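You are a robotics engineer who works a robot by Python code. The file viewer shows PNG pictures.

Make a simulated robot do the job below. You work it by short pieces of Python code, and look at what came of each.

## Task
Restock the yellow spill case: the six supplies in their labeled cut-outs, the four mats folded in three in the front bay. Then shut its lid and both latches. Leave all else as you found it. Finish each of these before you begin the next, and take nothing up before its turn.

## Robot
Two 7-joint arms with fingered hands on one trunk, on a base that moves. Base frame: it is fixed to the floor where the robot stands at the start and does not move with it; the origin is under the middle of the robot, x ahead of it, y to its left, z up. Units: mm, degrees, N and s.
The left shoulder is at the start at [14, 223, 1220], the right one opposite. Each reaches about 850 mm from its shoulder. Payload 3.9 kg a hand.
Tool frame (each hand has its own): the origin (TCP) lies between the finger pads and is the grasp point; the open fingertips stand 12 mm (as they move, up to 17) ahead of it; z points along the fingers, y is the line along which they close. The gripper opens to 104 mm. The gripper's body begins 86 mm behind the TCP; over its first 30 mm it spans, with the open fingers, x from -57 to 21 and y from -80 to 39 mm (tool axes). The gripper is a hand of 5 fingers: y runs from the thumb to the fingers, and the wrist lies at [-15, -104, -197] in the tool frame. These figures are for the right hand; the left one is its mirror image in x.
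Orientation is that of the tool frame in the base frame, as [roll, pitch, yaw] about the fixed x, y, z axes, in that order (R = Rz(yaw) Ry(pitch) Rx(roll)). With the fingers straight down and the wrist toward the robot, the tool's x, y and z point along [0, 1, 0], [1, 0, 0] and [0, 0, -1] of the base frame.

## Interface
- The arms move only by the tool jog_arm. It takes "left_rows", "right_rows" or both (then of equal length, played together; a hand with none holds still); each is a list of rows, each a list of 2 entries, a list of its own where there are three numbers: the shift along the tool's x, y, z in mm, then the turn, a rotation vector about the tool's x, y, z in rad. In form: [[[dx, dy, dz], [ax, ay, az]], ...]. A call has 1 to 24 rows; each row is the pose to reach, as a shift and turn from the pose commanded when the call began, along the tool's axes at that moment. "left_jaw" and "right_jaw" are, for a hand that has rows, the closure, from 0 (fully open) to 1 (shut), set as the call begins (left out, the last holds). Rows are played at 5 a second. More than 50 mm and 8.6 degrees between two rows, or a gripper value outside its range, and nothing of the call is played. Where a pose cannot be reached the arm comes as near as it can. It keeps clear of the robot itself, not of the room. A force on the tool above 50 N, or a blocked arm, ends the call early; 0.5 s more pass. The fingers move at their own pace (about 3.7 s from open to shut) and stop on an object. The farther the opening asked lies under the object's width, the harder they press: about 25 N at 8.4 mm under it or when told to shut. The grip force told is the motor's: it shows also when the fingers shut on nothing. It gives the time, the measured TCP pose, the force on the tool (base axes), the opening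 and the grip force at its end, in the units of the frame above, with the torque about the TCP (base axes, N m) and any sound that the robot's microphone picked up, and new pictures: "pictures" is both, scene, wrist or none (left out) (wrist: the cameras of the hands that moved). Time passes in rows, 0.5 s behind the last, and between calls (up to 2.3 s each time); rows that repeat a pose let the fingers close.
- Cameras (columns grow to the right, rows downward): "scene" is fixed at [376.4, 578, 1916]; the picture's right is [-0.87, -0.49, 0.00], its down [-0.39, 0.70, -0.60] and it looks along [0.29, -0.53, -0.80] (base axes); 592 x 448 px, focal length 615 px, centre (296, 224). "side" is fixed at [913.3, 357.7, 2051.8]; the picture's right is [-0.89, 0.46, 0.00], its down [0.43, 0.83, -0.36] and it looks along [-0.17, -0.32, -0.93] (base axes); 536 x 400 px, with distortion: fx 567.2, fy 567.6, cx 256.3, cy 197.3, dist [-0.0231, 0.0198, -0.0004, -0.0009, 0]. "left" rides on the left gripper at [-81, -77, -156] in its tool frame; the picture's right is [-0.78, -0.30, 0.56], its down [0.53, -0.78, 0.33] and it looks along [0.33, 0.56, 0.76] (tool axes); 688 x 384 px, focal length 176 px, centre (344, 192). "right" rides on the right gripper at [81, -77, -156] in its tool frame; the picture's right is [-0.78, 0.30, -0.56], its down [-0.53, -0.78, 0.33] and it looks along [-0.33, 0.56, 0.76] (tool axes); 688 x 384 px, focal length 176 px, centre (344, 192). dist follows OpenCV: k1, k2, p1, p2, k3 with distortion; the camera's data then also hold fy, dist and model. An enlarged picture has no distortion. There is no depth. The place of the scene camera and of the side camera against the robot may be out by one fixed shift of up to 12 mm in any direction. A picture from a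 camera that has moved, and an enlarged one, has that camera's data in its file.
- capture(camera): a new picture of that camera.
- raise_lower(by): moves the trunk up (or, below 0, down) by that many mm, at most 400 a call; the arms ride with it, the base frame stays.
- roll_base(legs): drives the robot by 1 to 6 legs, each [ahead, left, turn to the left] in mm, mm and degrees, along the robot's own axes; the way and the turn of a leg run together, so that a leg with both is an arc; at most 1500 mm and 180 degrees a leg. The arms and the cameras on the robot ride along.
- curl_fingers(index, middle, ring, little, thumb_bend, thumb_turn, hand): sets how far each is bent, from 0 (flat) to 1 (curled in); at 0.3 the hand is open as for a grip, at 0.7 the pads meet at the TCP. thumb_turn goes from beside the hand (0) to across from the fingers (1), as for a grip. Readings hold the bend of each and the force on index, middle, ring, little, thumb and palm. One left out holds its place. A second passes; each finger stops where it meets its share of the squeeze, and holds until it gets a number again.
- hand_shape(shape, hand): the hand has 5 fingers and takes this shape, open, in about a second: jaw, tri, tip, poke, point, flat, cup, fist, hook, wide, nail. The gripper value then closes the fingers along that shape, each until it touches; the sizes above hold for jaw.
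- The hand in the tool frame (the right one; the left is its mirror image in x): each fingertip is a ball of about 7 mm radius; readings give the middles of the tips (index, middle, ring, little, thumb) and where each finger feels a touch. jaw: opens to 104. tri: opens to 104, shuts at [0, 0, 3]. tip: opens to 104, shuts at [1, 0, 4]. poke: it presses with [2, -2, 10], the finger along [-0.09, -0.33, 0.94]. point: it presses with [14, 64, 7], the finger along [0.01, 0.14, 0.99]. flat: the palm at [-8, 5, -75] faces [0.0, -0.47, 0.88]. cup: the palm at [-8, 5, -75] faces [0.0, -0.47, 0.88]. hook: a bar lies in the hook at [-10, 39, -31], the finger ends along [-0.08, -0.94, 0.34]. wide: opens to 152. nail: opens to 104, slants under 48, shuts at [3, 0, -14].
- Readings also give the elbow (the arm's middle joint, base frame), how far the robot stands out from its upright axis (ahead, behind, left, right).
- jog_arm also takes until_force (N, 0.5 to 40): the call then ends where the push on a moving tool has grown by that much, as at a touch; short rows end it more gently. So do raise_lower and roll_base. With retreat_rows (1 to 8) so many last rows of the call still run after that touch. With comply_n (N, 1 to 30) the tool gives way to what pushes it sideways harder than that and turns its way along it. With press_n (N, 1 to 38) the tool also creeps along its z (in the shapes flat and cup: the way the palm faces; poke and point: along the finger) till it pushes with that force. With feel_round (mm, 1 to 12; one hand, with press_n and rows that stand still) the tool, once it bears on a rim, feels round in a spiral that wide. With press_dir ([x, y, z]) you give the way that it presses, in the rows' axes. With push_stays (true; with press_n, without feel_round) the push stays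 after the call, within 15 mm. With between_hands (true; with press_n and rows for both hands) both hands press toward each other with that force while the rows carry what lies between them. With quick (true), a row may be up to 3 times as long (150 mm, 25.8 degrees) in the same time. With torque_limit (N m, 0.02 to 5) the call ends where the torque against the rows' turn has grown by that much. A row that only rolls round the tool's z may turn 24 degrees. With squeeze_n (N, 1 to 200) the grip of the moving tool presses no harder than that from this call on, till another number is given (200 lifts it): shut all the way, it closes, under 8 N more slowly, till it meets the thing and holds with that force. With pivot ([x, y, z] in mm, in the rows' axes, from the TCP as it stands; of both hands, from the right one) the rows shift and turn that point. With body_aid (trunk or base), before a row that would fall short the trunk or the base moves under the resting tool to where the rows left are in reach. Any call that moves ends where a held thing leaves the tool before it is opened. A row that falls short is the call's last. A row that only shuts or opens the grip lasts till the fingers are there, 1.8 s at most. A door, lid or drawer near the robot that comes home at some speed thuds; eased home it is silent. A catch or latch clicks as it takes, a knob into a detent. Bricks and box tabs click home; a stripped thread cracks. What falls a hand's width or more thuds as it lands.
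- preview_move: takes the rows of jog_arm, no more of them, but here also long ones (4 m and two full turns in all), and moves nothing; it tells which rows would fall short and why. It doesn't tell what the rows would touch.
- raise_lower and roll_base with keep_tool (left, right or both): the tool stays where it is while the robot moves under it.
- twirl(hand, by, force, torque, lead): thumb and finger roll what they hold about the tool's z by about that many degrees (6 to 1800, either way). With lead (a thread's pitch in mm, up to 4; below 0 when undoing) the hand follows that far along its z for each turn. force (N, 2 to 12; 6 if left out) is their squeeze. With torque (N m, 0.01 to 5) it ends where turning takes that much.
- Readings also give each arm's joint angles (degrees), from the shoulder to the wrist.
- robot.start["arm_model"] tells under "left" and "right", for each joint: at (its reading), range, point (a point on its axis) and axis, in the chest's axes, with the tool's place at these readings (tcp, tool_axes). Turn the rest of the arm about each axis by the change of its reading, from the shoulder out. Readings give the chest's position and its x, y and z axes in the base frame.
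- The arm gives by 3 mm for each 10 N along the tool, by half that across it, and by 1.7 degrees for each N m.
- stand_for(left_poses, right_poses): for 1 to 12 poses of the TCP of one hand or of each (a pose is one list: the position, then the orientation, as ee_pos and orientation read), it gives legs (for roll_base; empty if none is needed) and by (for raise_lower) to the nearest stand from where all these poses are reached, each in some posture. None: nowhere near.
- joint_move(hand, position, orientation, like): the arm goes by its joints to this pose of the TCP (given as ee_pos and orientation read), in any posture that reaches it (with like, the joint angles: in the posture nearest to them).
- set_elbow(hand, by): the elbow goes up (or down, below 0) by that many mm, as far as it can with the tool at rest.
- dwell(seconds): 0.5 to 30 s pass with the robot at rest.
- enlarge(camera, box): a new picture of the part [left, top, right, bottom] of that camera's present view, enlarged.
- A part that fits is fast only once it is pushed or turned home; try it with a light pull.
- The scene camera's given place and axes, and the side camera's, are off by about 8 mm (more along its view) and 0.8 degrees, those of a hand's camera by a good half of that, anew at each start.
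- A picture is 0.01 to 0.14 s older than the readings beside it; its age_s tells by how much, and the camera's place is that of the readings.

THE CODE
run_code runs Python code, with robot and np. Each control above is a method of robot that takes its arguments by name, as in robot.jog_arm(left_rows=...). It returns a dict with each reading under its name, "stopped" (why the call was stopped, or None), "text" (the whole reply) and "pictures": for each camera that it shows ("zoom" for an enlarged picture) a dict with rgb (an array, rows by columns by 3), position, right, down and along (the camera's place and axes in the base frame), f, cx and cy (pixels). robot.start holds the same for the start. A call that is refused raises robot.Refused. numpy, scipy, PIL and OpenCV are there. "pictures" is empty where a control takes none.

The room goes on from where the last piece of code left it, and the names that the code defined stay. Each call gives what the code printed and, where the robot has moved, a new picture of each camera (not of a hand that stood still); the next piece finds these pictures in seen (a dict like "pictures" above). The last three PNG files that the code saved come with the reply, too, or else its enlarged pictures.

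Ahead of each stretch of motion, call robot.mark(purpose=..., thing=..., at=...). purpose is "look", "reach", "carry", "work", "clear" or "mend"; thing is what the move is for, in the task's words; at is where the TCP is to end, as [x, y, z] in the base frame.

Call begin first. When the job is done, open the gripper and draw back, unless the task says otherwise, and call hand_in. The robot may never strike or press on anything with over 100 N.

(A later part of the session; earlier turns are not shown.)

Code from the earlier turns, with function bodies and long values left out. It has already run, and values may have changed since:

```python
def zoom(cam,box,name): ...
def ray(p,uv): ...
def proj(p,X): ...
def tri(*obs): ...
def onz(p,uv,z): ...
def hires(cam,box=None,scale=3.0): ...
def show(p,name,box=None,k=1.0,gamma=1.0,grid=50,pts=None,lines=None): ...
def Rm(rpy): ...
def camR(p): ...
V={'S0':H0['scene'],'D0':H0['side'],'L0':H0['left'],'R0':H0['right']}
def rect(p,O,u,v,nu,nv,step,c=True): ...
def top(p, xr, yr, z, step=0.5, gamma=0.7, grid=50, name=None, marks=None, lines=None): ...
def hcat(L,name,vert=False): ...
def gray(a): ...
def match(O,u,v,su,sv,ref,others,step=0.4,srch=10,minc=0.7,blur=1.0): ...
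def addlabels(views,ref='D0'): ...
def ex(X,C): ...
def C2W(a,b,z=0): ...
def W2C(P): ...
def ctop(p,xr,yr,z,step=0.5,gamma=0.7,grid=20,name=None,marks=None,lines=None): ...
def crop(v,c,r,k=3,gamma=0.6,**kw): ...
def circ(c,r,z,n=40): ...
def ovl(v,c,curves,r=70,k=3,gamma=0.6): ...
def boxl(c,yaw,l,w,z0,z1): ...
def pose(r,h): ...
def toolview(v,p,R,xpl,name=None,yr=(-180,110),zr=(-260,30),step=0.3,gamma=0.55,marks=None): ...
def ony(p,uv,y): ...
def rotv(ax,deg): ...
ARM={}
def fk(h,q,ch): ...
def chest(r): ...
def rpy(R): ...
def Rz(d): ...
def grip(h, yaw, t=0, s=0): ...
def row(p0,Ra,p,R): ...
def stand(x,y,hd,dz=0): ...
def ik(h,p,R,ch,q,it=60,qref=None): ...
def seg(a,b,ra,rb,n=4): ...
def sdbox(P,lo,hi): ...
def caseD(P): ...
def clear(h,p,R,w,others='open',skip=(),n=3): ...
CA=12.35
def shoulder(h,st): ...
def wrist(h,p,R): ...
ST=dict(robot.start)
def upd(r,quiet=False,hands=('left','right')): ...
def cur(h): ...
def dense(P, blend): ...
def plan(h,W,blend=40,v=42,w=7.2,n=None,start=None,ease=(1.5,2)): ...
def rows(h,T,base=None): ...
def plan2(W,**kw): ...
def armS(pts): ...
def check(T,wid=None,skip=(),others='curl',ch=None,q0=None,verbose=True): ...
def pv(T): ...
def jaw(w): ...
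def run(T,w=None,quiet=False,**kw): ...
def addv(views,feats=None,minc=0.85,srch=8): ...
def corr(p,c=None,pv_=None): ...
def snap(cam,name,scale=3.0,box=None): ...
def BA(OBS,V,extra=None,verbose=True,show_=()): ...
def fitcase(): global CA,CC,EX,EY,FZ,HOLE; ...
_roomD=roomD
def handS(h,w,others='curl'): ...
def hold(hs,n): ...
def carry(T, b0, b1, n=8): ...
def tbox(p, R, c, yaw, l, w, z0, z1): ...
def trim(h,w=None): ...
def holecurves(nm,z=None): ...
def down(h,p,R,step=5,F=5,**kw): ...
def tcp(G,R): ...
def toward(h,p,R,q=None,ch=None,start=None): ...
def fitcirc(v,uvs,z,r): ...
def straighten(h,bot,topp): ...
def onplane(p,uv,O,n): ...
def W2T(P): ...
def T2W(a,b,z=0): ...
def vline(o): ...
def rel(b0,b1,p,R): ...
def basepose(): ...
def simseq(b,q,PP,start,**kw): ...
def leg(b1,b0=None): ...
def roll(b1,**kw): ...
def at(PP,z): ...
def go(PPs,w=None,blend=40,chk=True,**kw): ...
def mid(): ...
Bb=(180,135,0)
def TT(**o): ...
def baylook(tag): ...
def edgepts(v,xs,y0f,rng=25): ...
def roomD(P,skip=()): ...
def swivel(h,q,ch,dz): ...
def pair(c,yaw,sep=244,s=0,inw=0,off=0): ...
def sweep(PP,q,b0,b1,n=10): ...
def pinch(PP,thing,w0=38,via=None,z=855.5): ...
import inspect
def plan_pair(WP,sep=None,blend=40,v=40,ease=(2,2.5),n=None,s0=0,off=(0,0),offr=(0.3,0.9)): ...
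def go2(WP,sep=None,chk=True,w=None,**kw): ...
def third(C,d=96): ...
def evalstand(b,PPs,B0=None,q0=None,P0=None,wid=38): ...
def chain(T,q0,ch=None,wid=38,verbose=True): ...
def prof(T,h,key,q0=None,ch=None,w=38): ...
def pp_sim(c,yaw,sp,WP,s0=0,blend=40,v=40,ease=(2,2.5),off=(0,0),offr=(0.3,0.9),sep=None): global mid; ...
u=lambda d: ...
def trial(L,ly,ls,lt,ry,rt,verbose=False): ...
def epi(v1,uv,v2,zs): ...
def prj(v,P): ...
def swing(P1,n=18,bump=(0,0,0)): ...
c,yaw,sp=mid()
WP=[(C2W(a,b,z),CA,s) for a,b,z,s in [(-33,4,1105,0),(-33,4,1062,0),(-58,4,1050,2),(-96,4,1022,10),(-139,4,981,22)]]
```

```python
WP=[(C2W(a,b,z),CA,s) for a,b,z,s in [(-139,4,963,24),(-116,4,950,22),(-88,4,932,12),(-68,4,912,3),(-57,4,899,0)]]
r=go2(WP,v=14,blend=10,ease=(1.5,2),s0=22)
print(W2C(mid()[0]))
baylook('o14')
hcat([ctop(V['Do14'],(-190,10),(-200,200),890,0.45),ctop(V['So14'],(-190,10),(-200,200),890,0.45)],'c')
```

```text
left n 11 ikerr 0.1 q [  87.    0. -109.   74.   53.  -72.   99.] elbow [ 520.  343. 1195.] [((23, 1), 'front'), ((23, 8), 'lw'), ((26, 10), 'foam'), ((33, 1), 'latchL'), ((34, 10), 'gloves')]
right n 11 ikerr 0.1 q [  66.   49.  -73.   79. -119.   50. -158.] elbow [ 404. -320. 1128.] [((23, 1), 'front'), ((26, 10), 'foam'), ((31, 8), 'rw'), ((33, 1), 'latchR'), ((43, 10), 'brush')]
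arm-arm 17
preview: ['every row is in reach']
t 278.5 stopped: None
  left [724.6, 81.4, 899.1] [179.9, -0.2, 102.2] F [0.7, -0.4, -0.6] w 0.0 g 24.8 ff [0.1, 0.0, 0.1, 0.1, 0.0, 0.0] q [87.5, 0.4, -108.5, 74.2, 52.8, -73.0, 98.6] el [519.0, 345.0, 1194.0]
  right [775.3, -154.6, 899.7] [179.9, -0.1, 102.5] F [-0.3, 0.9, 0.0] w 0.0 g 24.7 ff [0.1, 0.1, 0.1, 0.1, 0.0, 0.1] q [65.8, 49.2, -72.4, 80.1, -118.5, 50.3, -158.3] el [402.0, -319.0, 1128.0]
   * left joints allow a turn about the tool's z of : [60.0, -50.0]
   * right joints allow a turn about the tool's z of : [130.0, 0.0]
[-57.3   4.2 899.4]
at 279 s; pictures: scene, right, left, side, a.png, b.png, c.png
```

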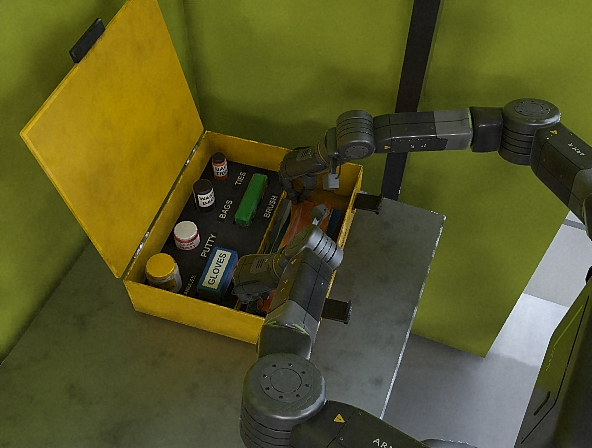

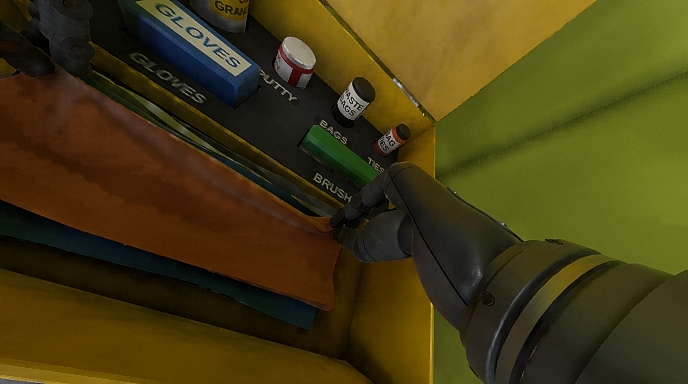

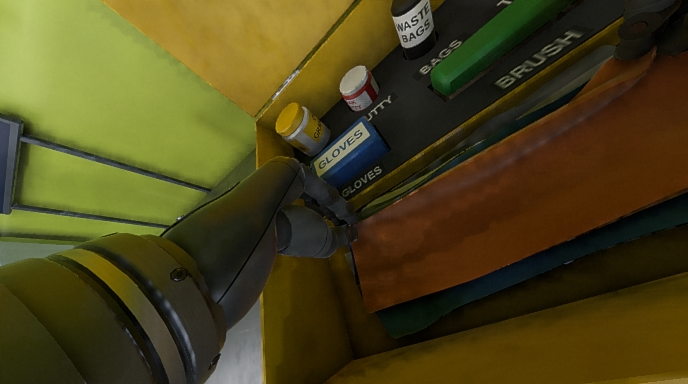

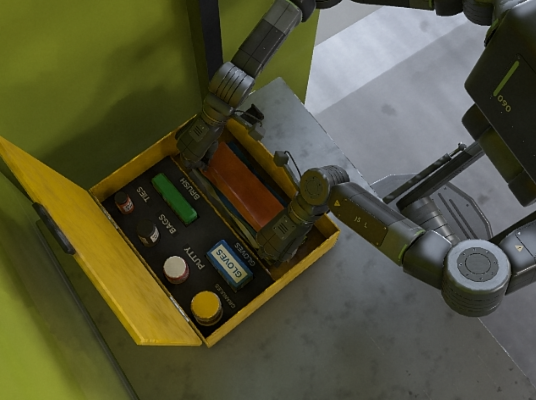

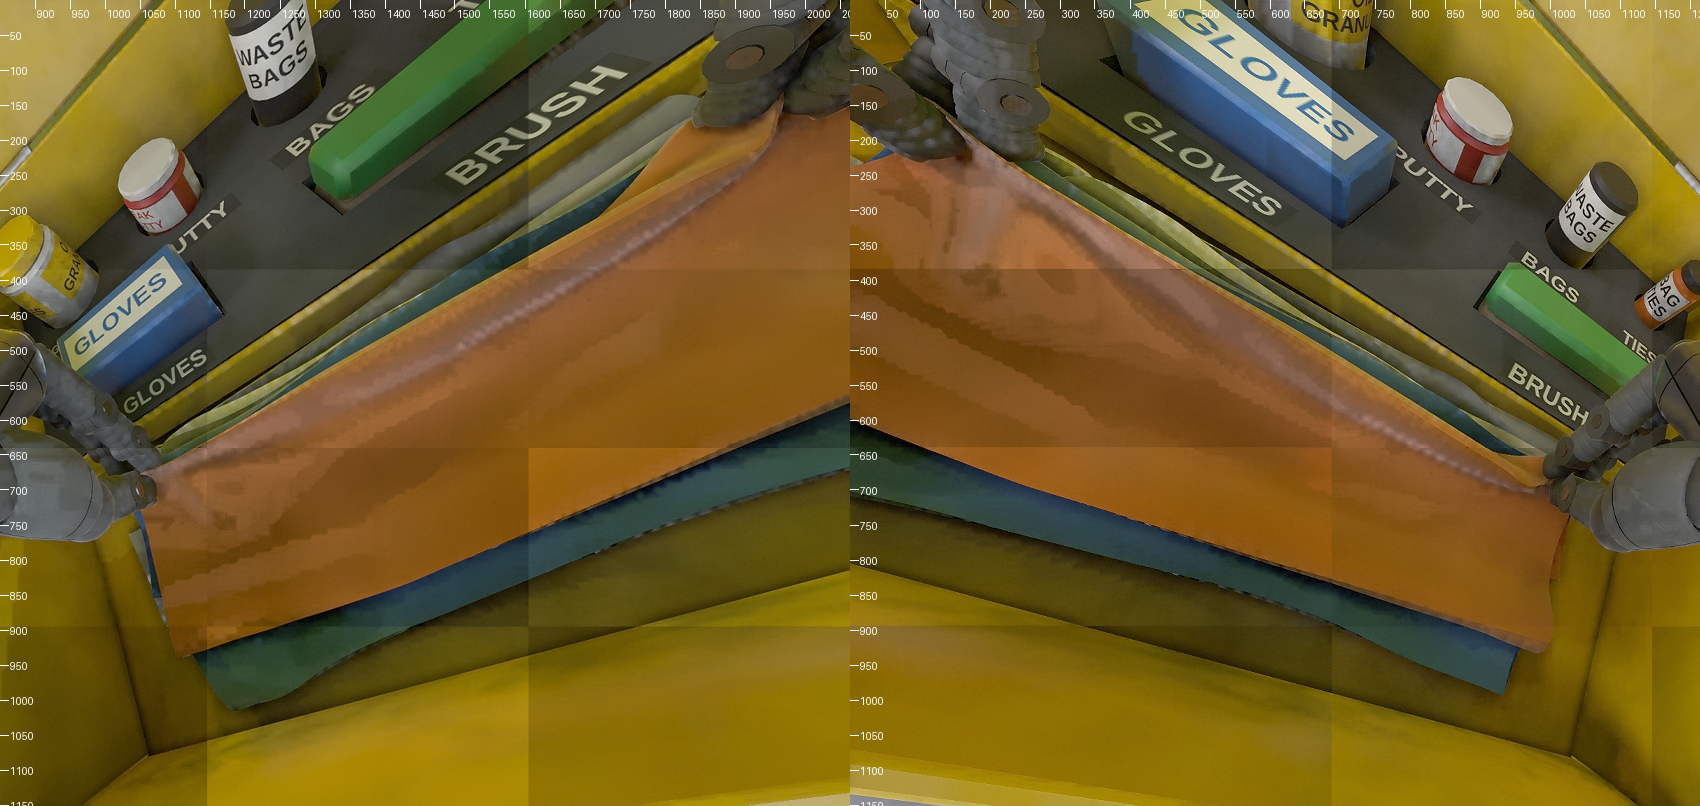

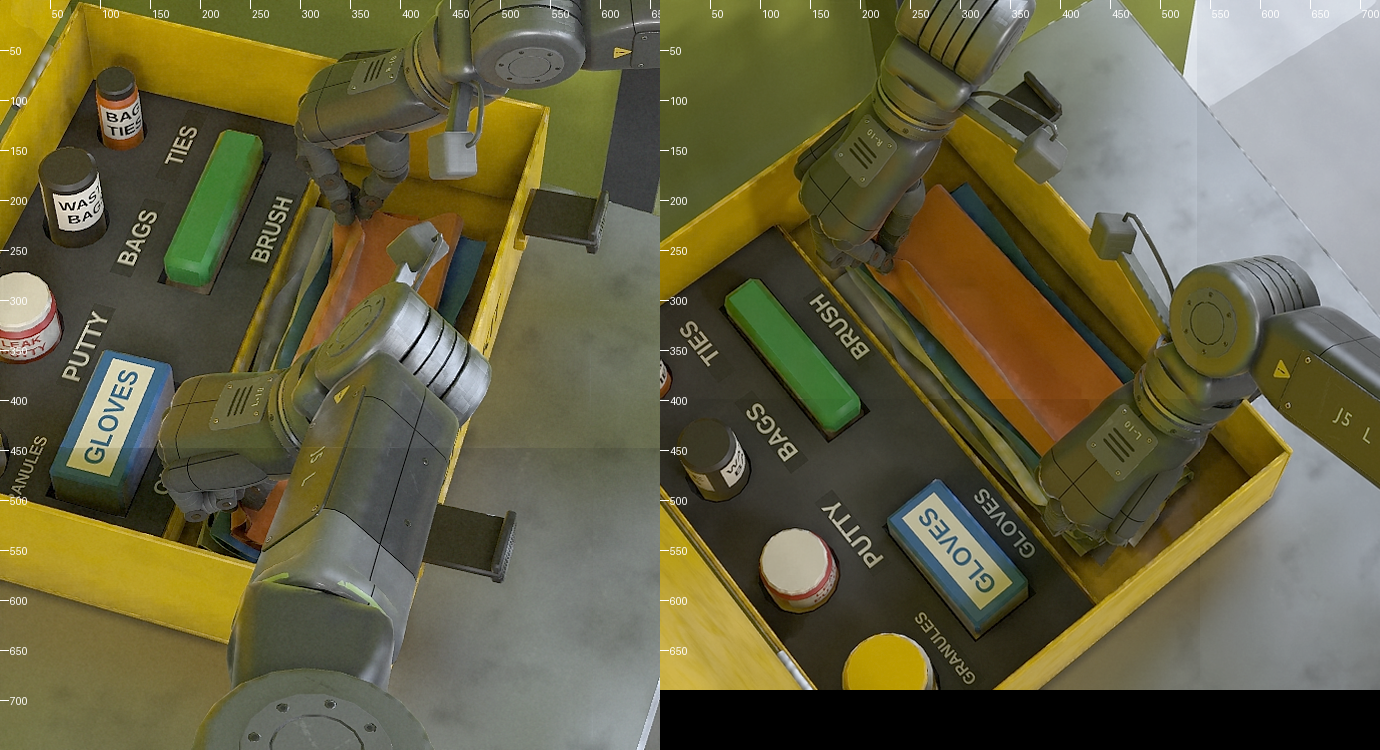

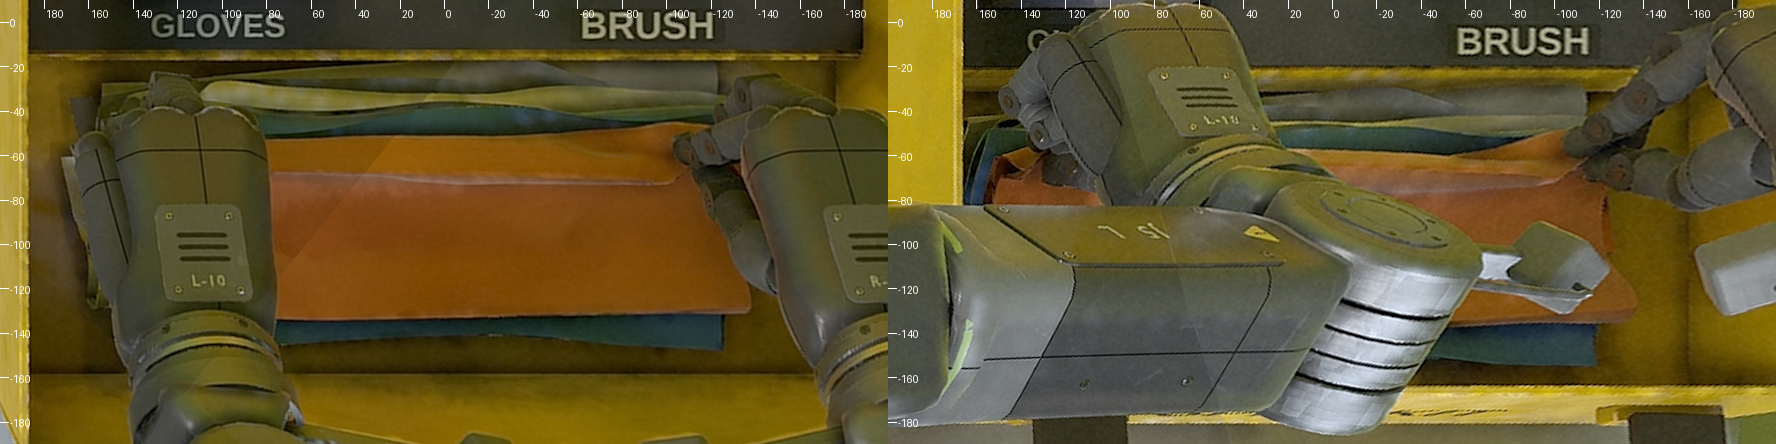

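```python
robot.mark(purpose='clear',thing='orange mat',at=C2W(-80,3,1025).tolist())
T={h:[(cur(h)[0]+np.array([0,0,dz]),cur(h)[1]) for dz in (1,3,5)] for h in('left','right')}
r=run(T,{'left':22,'right':22})
r=go2([(C2W(-58,4,925),CA),(C2W(-80,3,1025),CA)],w={'left':30,'right':30},v=30,chk=False,ease=(2.5,2))
baylook('o15')
hcat([ctop(V['Do15'],(-190,10),(-200,200),892,0.45),ctop(V['Lo15'],(-190,10),(-200,200),892,0.45)],'c')
```

```text
t 279.6 stopped: None
  left [724.3, 81.4, 904.0] [179.9, -0.2, 102.2] F [0.3, 0.8, -0.8] w 22.7 g 0.1 ff [0.1, 0.0, 0.1, 0.1, 0.0, 0.0] q [87.9, 0.6, -108.1, 74.6, 53.1, -73.4, 98.4] el [519.0, 346.0, 1197.0]
  right [775.5, -154.5, 904.2] [-180.0, -0.1, 102.5] F [-0.1, 0.1, -0.1] w 22.0 g 0.1 ff [0.0, 0.0, 0.0, 0.0, 0.1, 0.0] q [66.2, 49.3, -72.3, 80.4, -118.3, 50.8, -158.3] el [402.0, -320.0, 1130.0]
   * left joints allow a turn about the tool's z of : [60.0, -50.0]
   * right joints allow a turn about the tool's z of : [130.0, 0.0]
t 281.6 stopped: None
  left [703.0, 76.0, 1025.3] [179.9, -0.2, 102.2] F [0.4, 0.7, -0.2] w 29.9 g 0.1 ff [0.0, 0.0, 0.0, 0.1, 0.0, 0.0] q [100.1, 3.0, -100.9, 83.3, 63.1, -83.3, 96.1] el [517.0, 360.0, 1268.0]
  right [753.2, -160.7, 1025.1] [-180.0, -0.1, 102.0] F [0.3, 0.3, -0.2] w 28.1 g 0.0 ff [0.0, 0.0, 0.1, 0.0, 0.0, 0.0] q [76.4, 54.9, -68.2, 90.3, -112.1, 65.4, -157.0] el [391.0, -341.0, 1175.0]
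   * left joints allow a turn about the tool's z of : [140.0, -70.0]
   * right joints allow a turn about the tool's z of : [150.0, -10.0]
at 282 s; pictures: scene, right, left, side, a.png, b.png, c.png
```

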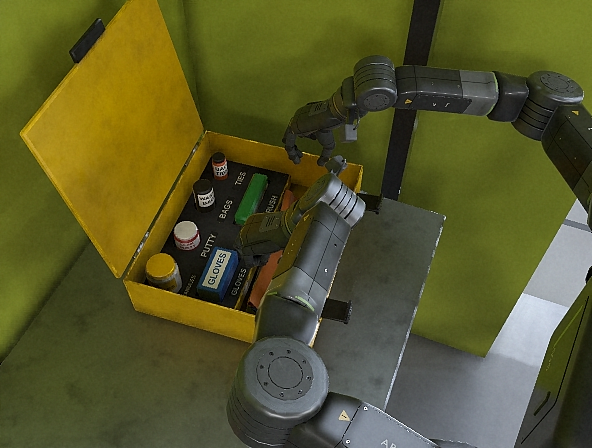

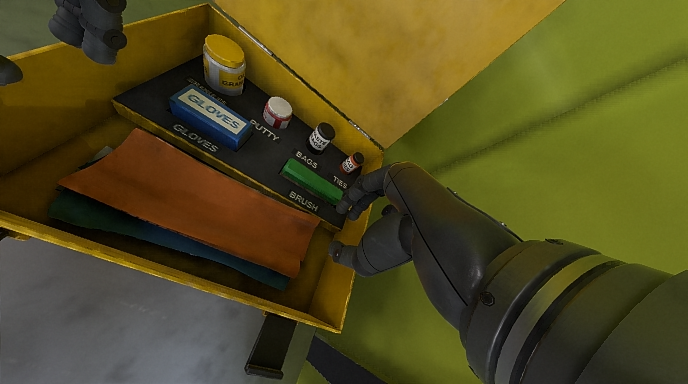

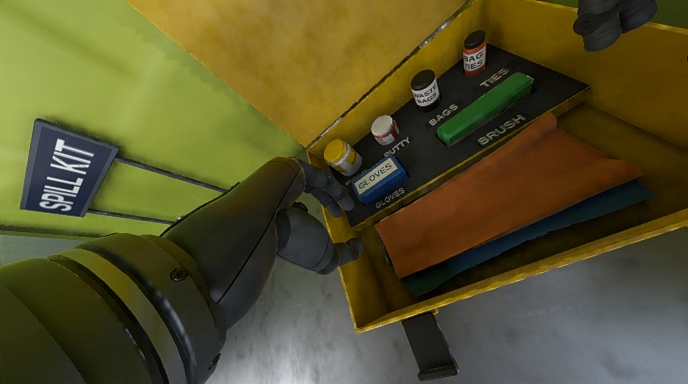

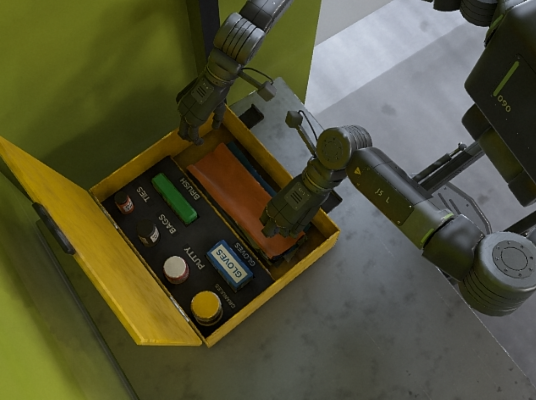

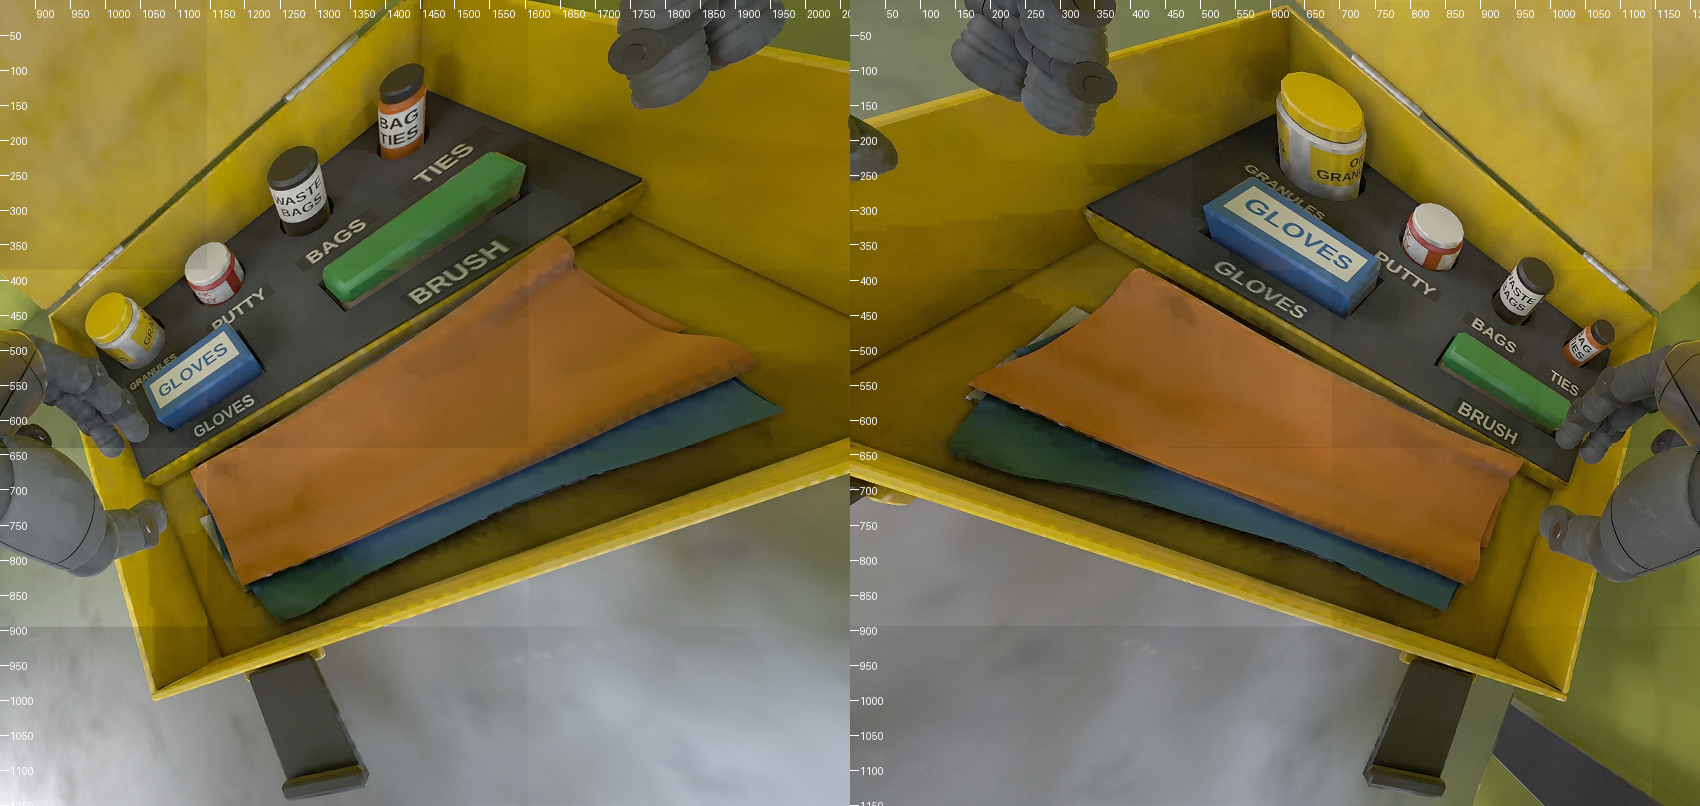

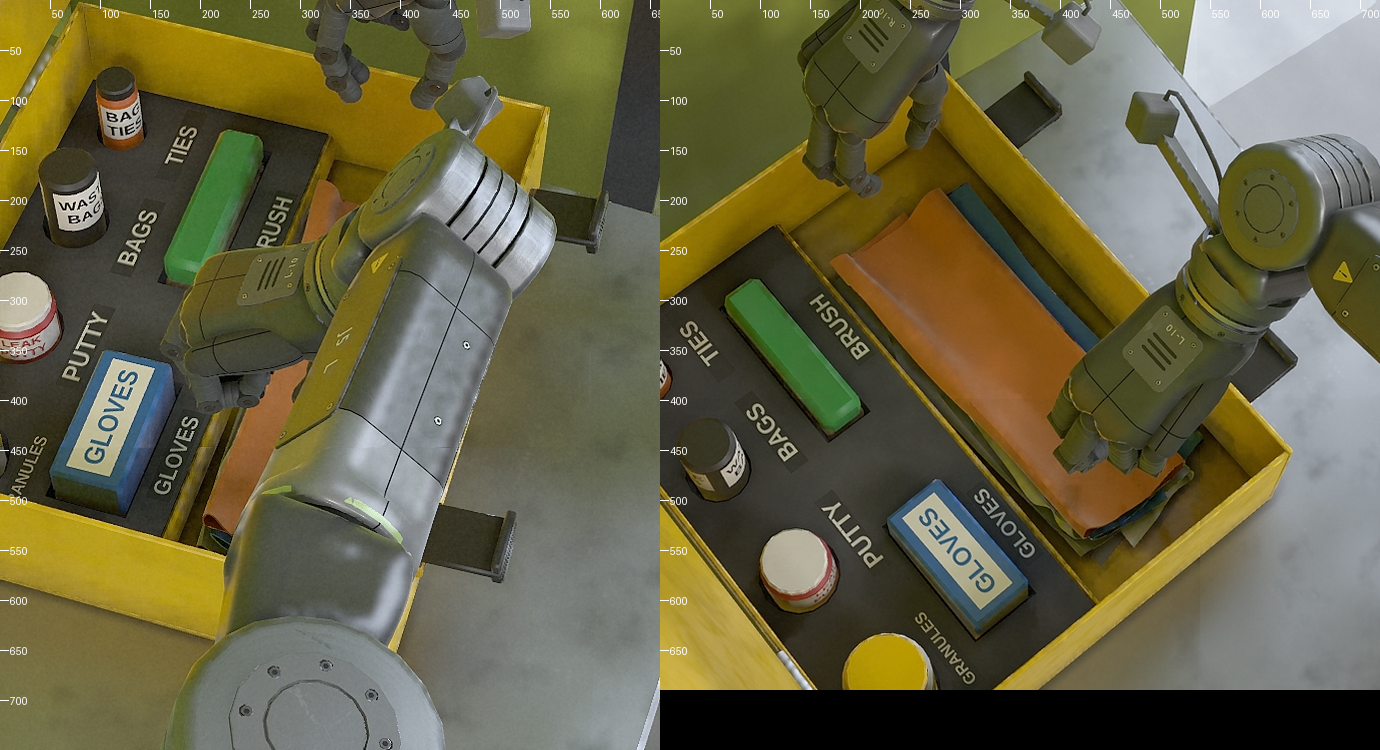

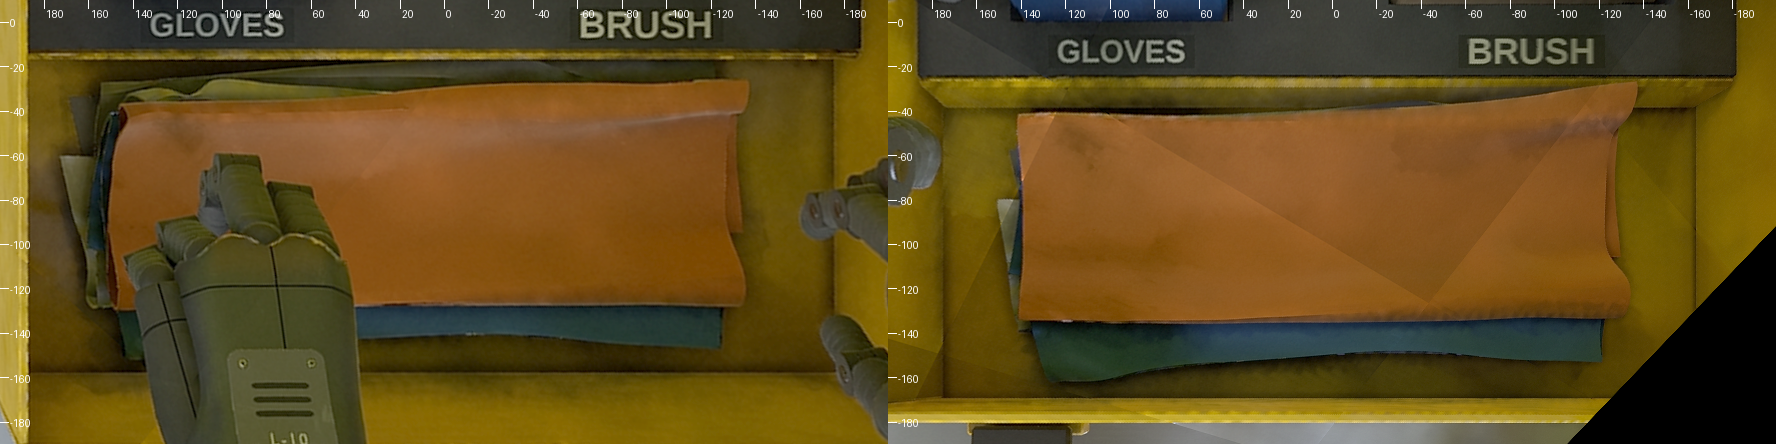

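```python
snap('scene','St',6.0,[50,0,150,80]);snap('side','Dt',6.0,[10,180,110,275]);snap('scene','Sh',6.0,[100,220,180,320]);snap('side','Dh',6.0,[170,290,260,360])
hcat([show(V['St'],None,None,1.4,gamma=0.6),show(V['Dt'],None,None,1.4,gamma=0.6)],'a')
hcat([show(V['Sh'],None,None,1.4,gamma=0.7),show(V['Dh'],None,None,1.4,gamma=0.7)],'b')
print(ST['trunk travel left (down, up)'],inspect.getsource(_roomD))
for v in ['Ro11','R14','R15','Rw2']:
    print(v,prj(v,C2W(252,0,1310)))
```

```text
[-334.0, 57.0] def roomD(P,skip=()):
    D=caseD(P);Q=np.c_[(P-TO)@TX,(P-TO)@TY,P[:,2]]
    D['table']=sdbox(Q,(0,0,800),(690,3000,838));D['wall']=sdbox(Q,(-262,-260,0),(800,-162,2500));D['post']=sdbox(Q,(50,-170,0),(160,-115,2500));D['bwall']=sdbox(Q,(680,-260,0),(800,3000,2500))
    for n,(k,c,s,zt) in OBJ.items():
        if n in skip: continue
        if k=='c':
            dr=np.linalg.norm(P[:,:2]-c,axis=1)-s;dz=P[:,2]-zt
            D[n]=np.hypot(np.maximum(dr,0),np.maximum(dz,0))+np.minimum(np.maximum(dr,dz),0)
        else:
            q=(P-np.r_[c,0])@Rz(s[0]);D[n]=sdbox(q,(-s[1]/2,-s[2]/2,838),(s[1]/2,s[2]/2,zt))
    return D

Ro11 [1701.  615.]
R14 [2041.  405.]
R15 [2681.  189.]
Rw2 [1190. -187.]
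at 282 s; pictures: a.png, b.png
```

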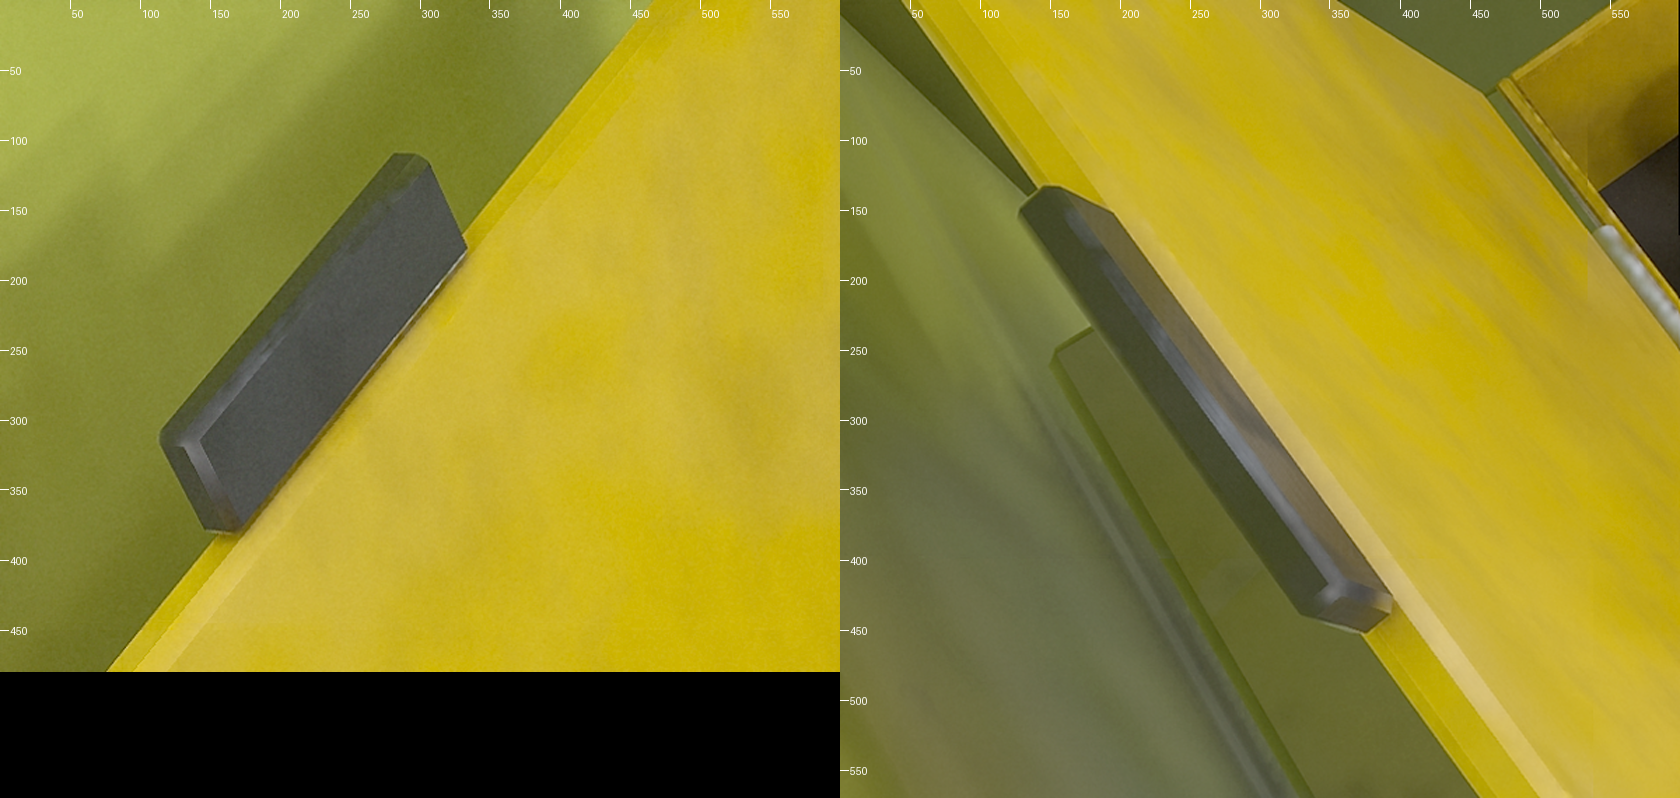

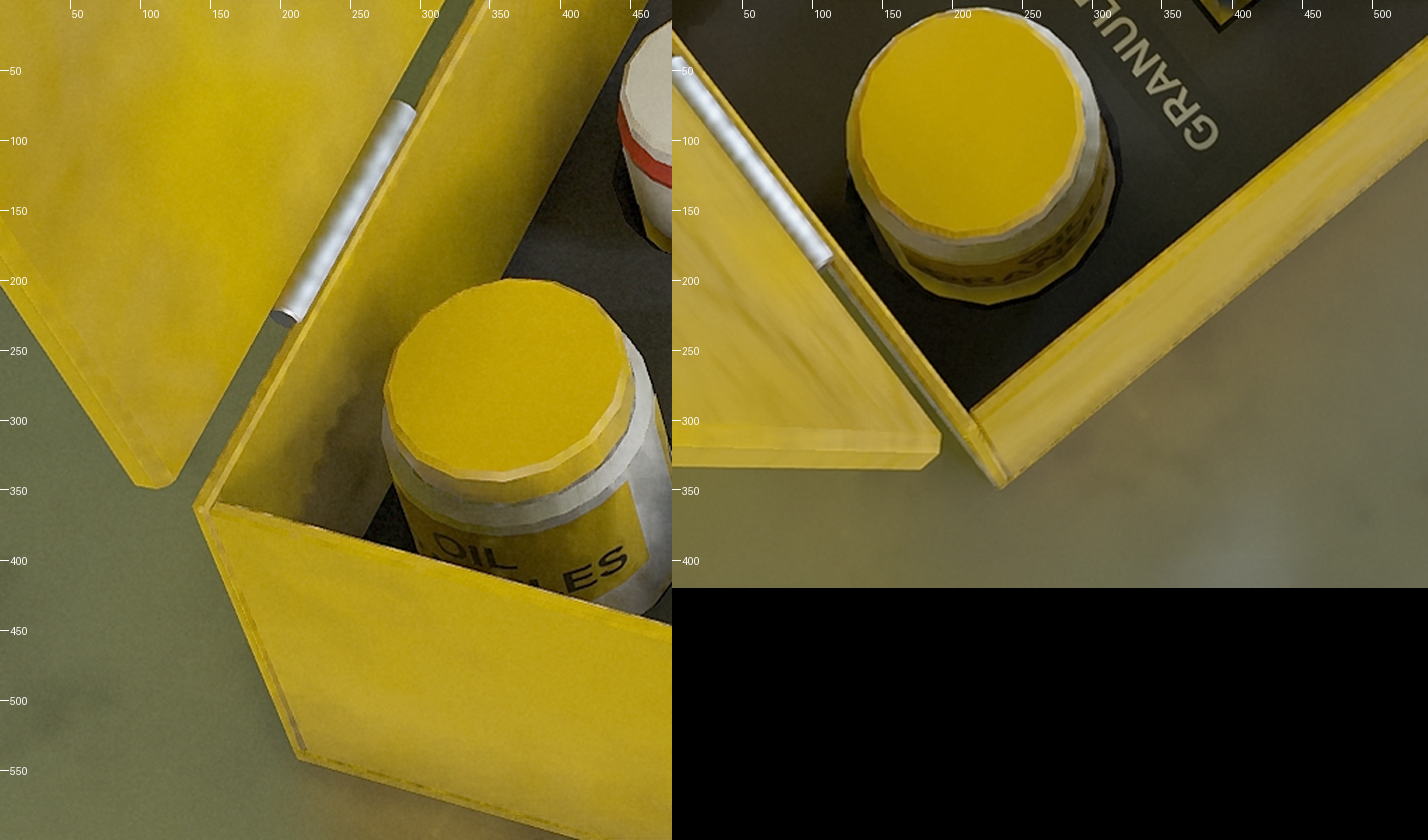

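```python
S=lambda x,y:(x/1.4,y/1.4);Dd=lambda x,y,o=840:((x-o)/1.4,y/1.4)
print('tab top-left inner',TT(St=S(200,440),Dt=Dd(1347,585)))
print('tab top-right inner',TT(St=S(428,168),Dt=Dd(1066,200)))
print('tab base-left inner',TT(St=S(243,525),Dt=Dd(1390,597)))
print('tab base-right inner',TT(St=S(467,246),Dt=Dd(1113,212)))
print('tab top-left outer',TT(St=S(160,436),Dt=Dd(1302,612)))
print('pin L end',TT(Sh=S(284,319),Dh=Dd(825,262,672)))
print('lid hinge corner inner',TT(Sh=S(175,472),Dh=Dd(938,431,672)))
print('case back-left top',TT(Sh=S(196,508),Dh=Dd(1001,486,672)))
show(V['Ro11'],'a',[1350,300,1850,760],2.4,gamma=0.65)
hcat([show(V['Lo15'],None,[900,0,1560,460],1.4,gamma=0.7),show(V['Ro15'],None,[600,0,1200,460],1.4,gamma=0.7)],'b')
```

```text
tab top-left inner ([1035.8, 66.9, 1317.3], [243.9, 45.3, 1317.3], [0.9, 0.9])
tab top-right inner ([1053.8, -16.0, 1316.9], [244.1, -39.6, 1316.9], [1.0, 1.0])
tab base-left inner ([1033.6, 65.0, 1298.8], [241.4, 43.9, 1298.8], [0.3, 0.3])
tab base-right inner ([1051.1, -18.5, 1300.0], [240.9, -41.5, 1300.0], [0.2, 0.2])
tab top-left outer ([1044.1, 67.9, 1316.1], [252.2, 44.4, 1316.1], [0.4, 0.4])
pin L end ([946.8, 155.2, 952.3], [175.5, 150.3, 952.3], [0.8, 0.8])
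lid hinge corner inner ([939.5, 201.0, 957.7], [178.0, 196.6, 957.7], [0.1, 0.1])
case back-left top ([929.6, 213.2, 961.5], [170.9, 210.6, 961.5], [6.1, 6.1])
at 282 s; pictures: a.png, b.png
```

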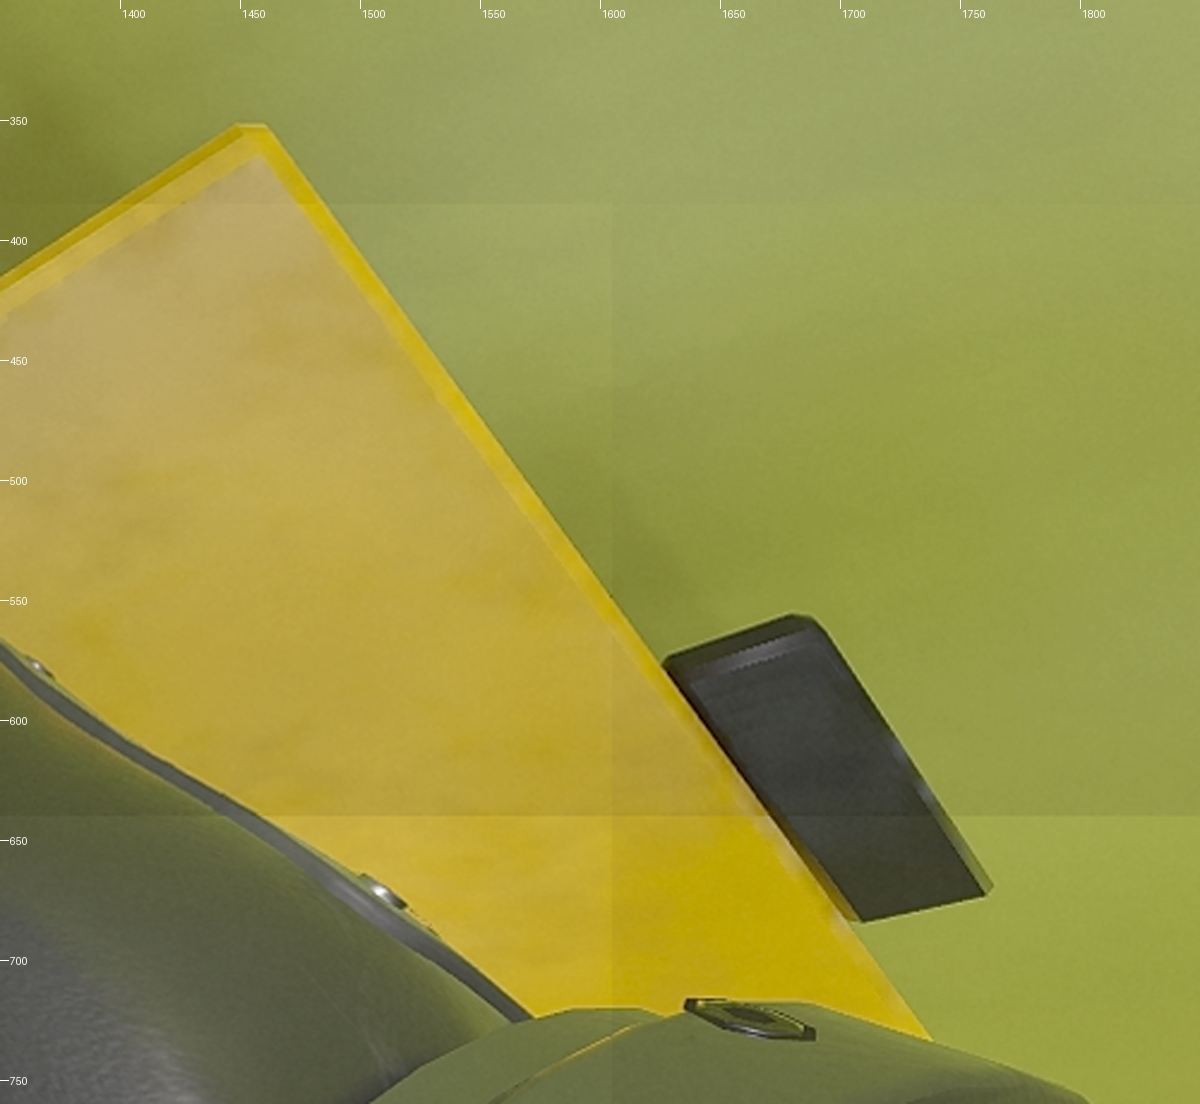

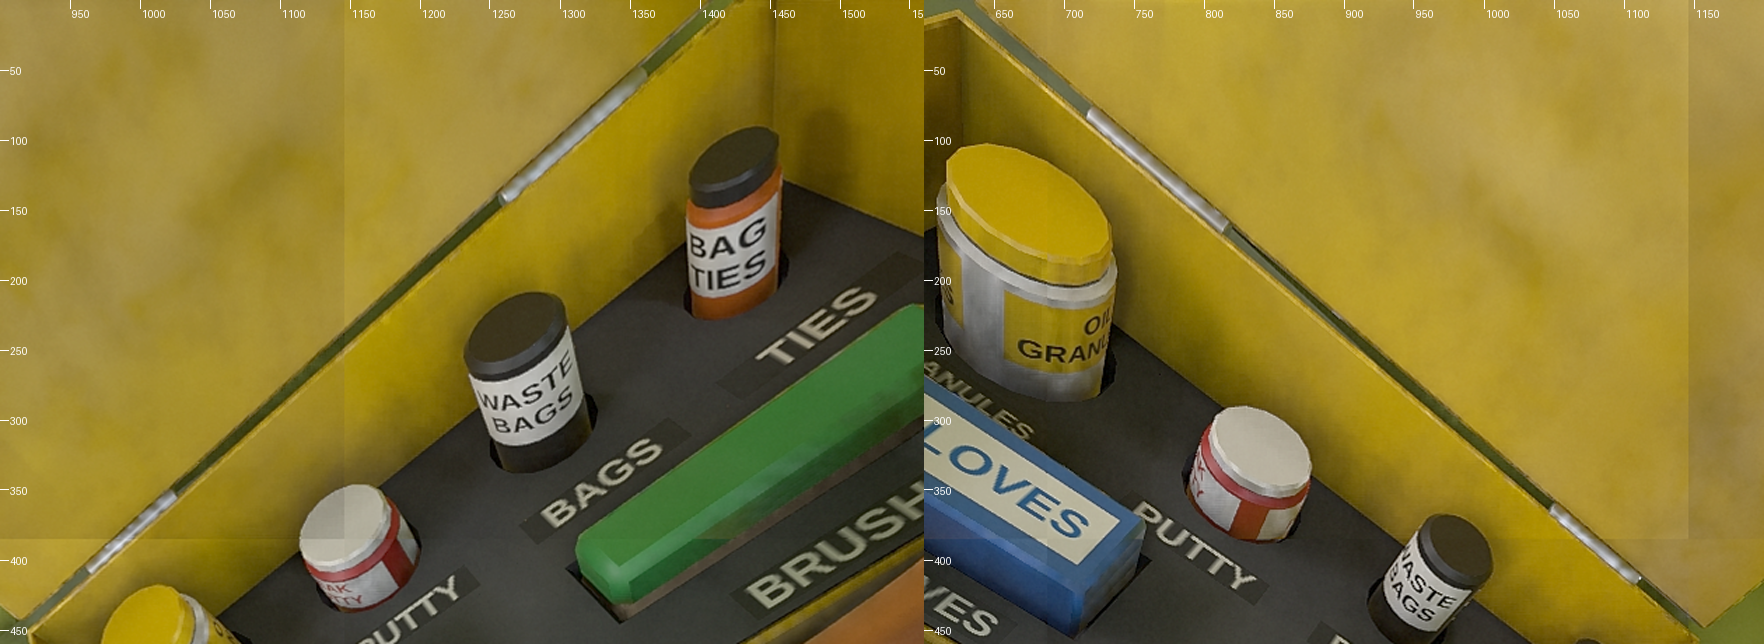

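```python
Lq=lambda x,y:(900+x/1.4,y/1.4);Rq=lambda x,y:(600+(x-924)/1.4,y/1.4)
print('pinL left',TT(Lo15=Lq(89,569),Ro15=Rq(1089,112)),'pinL right',TT(Lo15=Lq(175,494),Ro15=Rq(1228,228)))
print('pinR left',TT(Lo15=Lq(503,197),Ro15=Rq(1552,510)),'pinR right',TT(Lo15=Lq(645,72),Ro15=Rq(1637,580)))
Tq=lambda x,y:(1350+x/2.4,300+y/2.4)
print('tab top-left inner',TT(St=S(200,440),Dt=Dd(1347,585),Ro11=Tq(820,642)))
print('tab top-right inner',TT(St=S(428,168),Dt=Dd(1066,200),Ro11=Tq(984,893)))
print('tab base-left inner',TT(St=S(243,525),Dt=Dd(1390,597),Ro11=Tq(692,682)))
print('tab base-right inner',TT(St=S(467,246),Dt=Dd(1113,212),Ro11=Tq(862,920)))
```

```text
pinL left ([948.2, 154.9, 951.8], [176.8, 149.7, 951.8], [0.2, 0.2]) pinL right ([965.5, 98.8, 948.4], [181.9, 91.3, 948.4], [1.0, 1.0])
pinR left ([1005.7, -81.4, 947.1], [183.3, -93.4, 947.1], [0.5, 0.5]) pinR right ([1010.5, -138.8, 952.6], [175.8, -150.5, 952.6], [0.4, 0.4])
tab top-left inner ([1035.7, 66.4, 1317.0], [243.7, 44.8, 1317.0], [0.6, 1.3, 0.8])
tab top-right inner ([1053.7, -16.5, 1316.7], [243.9, -40.0, 1316.7], [0.7, 1.3, 0.7])
tab base-left inner ([1033.3, 65.1, 1299.2], [241.1, 44.0, 1299.2], [0.2, 0.5, 0.4])
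tab base-right inner ([1051.3, -18.8, 1299.4], [241.1, -41.8, 1299.4], [0.4, 0.2, 0.2])
at 282 s; pictures: none, as the robot has not moved
```

```python
HA,HZ=176.3,952.0;PH0=100.4
def lidpt(phi,r,n,b=2):
    a=np.radians(phi);return C2W(HA-r*np.cos(a)+n*np.sin(a),b,HZ+r*np.sin(a)+n*np.cos(a))
def lidpose(h,phi,s0,s1,r=361,n=6,yaw=CA,b=2):
    s=s1+(s0-s1)*min(phi,PH0)/PH0
    return lidpt(phi,r,n,b),grip(h,yaw,0,s)
def torsoD(P,b,dz=0):
    q=(P-np.r_[b[:2],0])@Rz(b[2]);return np.minimum(sdbox(q,(-130,-165,930+dz),(110,165,1330+dz)),sdbox(q,(-130,-120,600),(45,120,930+dz)))
def evallid(h,b,s0,s1,dz=0,q0=None):
    ch=stand(*b,dz);q=np.array(q0 if q0 is not None else ST[h+'_joint angles'],float);rng=ARM[h]['rng']
    st=rel(basepose(),b,*cur(h));st=(st[0]+[0,0,dz],st[1]);p0,R0_=lidpose(h,PH0,s0,s1)
    em=0;mg=1e9;cl=1e9;tc=1e9;qs=[]
    for p,R in plan(h,[(p0+[0,0,35],R0_)],start=st,n=8): q,e,pts=ik(h,p,R,ch,q,it=25)
    em=e;qs.append(q.round().tolist())
    for phi in np.linspace(PH0,0,15):
        p,R=lidpose(h,phi,s0,s1);q,e,pts=ik(h,p,R,ch,q,it=25);em=max(em,e);mg=min(mg,np.minimum(q-rng[:,0],rng[:,1]-q).min())
        S=handS(h,16);S[:,:3]=S[:,:3]@R.T+p;Aq=armS(pts);S=np.vstack([S,Aq]);D=roomD(S[:,:3])
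        cl=min(cl,min((D[k]-S[:,3]).min() for k in('table','wall','post','bwall','latchR','latchL')));S2=np.vstack([S[:-11],Aq[4:]]);tc=min(tc,(torsoD(S2[:,:3],b,dz)-S2[:,3]).min())
    qs.append(q.round().tolist())
    return round(em,1),round(mg),round(cl),round(tc),qs,pts[3].round().tolist()
for b in [(250,135,0),(275,135,0),(275,200,0),(290,170,0),(260,200,10),(280,260,0),(280,260,-10)]:
    for s0,s1 in [(-22,-65),(-32,-58)]:
        print(b,s0,s1,*evallid('right',b,s0,s1))
```

```text
(250, 135, 0) -22 -65 49.5 2 26 40 [[115.0, 3.0, -98.0, 20.0, -84.0, 47.0, -170.0], [-31.0, 28.0, 1.0, 127.0, -162.0, -9.0, -169.0]] [128.0, -244.0, 965.0]
(250, 135, 0) -32 -58 44.2 2 31 41 [[112.0, 5.0, -94.0, 21.0, -90.0, 39.0, -170.0], [-31.0, 28.0, 2.0, 132.0, -162.0, 3.0, -170.0]] [128.0, -240.0, 963.0]
(275, 135, 0) -22 -65 67.2 2 26 15 [[115.0, 5.0, -92.0, 22.0, -90.0, 51.0, -170.0], [-37.0, 28.0, 3.0, 130.0, -162.0, -11.0, -170.0]] [129.0, -244.0, 980.0]
(275, 135, 0) -32 -58 68.3 2 31 16 [[108.0, 7.0, -67.0, 27.0, -115.0, 48.0, -170.0], [-37.0, 28.0, 4.0, 135.0, -162.0, 1.0, -170.0]] [128.0, -241.0, 979.0]
(275, 200, 0) -22 -65 126.5 2 26 43 [[117.0, 14.0, -100.0, 30.0, -83.0, 49.0, -170.0], [118.0, 138.0, -145.0, 138.0, -162.0, -11.0, -149.0]] [87.0, -250.0, 1096.0]
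(275, 200, 0) -32 -58 109.2 2 31 43 [[114.0, 17.0, -93.0, 34.0, -90.0, 41.0, -170.0], [119.0, 136.0, -145.0, 139.0, -162.0, -4.0, -147.0]] [97.0, -261.0, 1100.0]
(290, 170, 0) -22 -65 69.2 2 26 11 [[115.0, 11.0, -92.0, 29.0, -90.0, 53.0, -169.0], [-42.0, 28.0, 7.0, 130.0, -162.0, -16.0, -170.0]] [122.0, -209.0, 996.0]
(290, 170, 0) -32 -58 70.5 2 31 11 [[104.0, 15.0, -62.0, 40.0, -121.0, 53.0, -167.0], [-43.0, 28.0, 9.0, 135.0, -162.0, -4.0, -170.0]] [120.0, -209.0, 998.0]
(260, 200, 10) -22 -65 99.2 2 26 57 [[116.0, 26.0, -90.0, 34.0, -95.0, 55.0, -170.0], [119.0, 145.0, -144.0, 133.0, -162.0, -15.0, -151.0]] [126.0, -251.0, 1084.0]
(260, 200, 10) -32 -58 79.0 2 31 57 [[103.0, 30.0, -61.0, 45.0, -121.0, 55.0, -169.0], [119.0, 145.0, -145.0, 136.0, -162.0, -7.0, -151.0]] [127.0, -250.0, 1082.0]
(280, 260, 0) -22 -65 92.8 2 26 95 [[117.0, 22.0, -97.0, 36.0, -87.0, 49.0, -170.0], [119.0, 139.0, -145.0, 130.0, -162.0, -18.0, -148.0]] [92.0, -189.0, 1093.0]
(280, 260, 0) -32 -58 72.7 2 31 95 [[112.0, 26.0, -89.0, 41.0, -94.0, 42.0, -170.0], [119.0, 136.0, -145.0, 132.0, -162.0, -11.0, -147.0]] [100.0, -197.0, 1097.0]
(280, 260, -10) -22 -65 71.6 2 26 93 [[114.0, 10.0, -96.0, 31.0, -85.0, 45.0, -170.0], [-29.0, 40.0, 2.0, 119.0, -162.0, -18.0, -163.0]] [113.0, -151.0, 993.0]
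(280, 260, -10) -32 -58 45.9 2 31 93 [[110.0, 12.0, -87.0, 34.0, -94.0, 38.0, -170.0], [-30.0, 43.0, 4.0, 123.0, -162.0, -8.0, -160.0]] [112.0, -164.0, 1004.0]
at 282 s; pictures: none, as the robot has not moved
```

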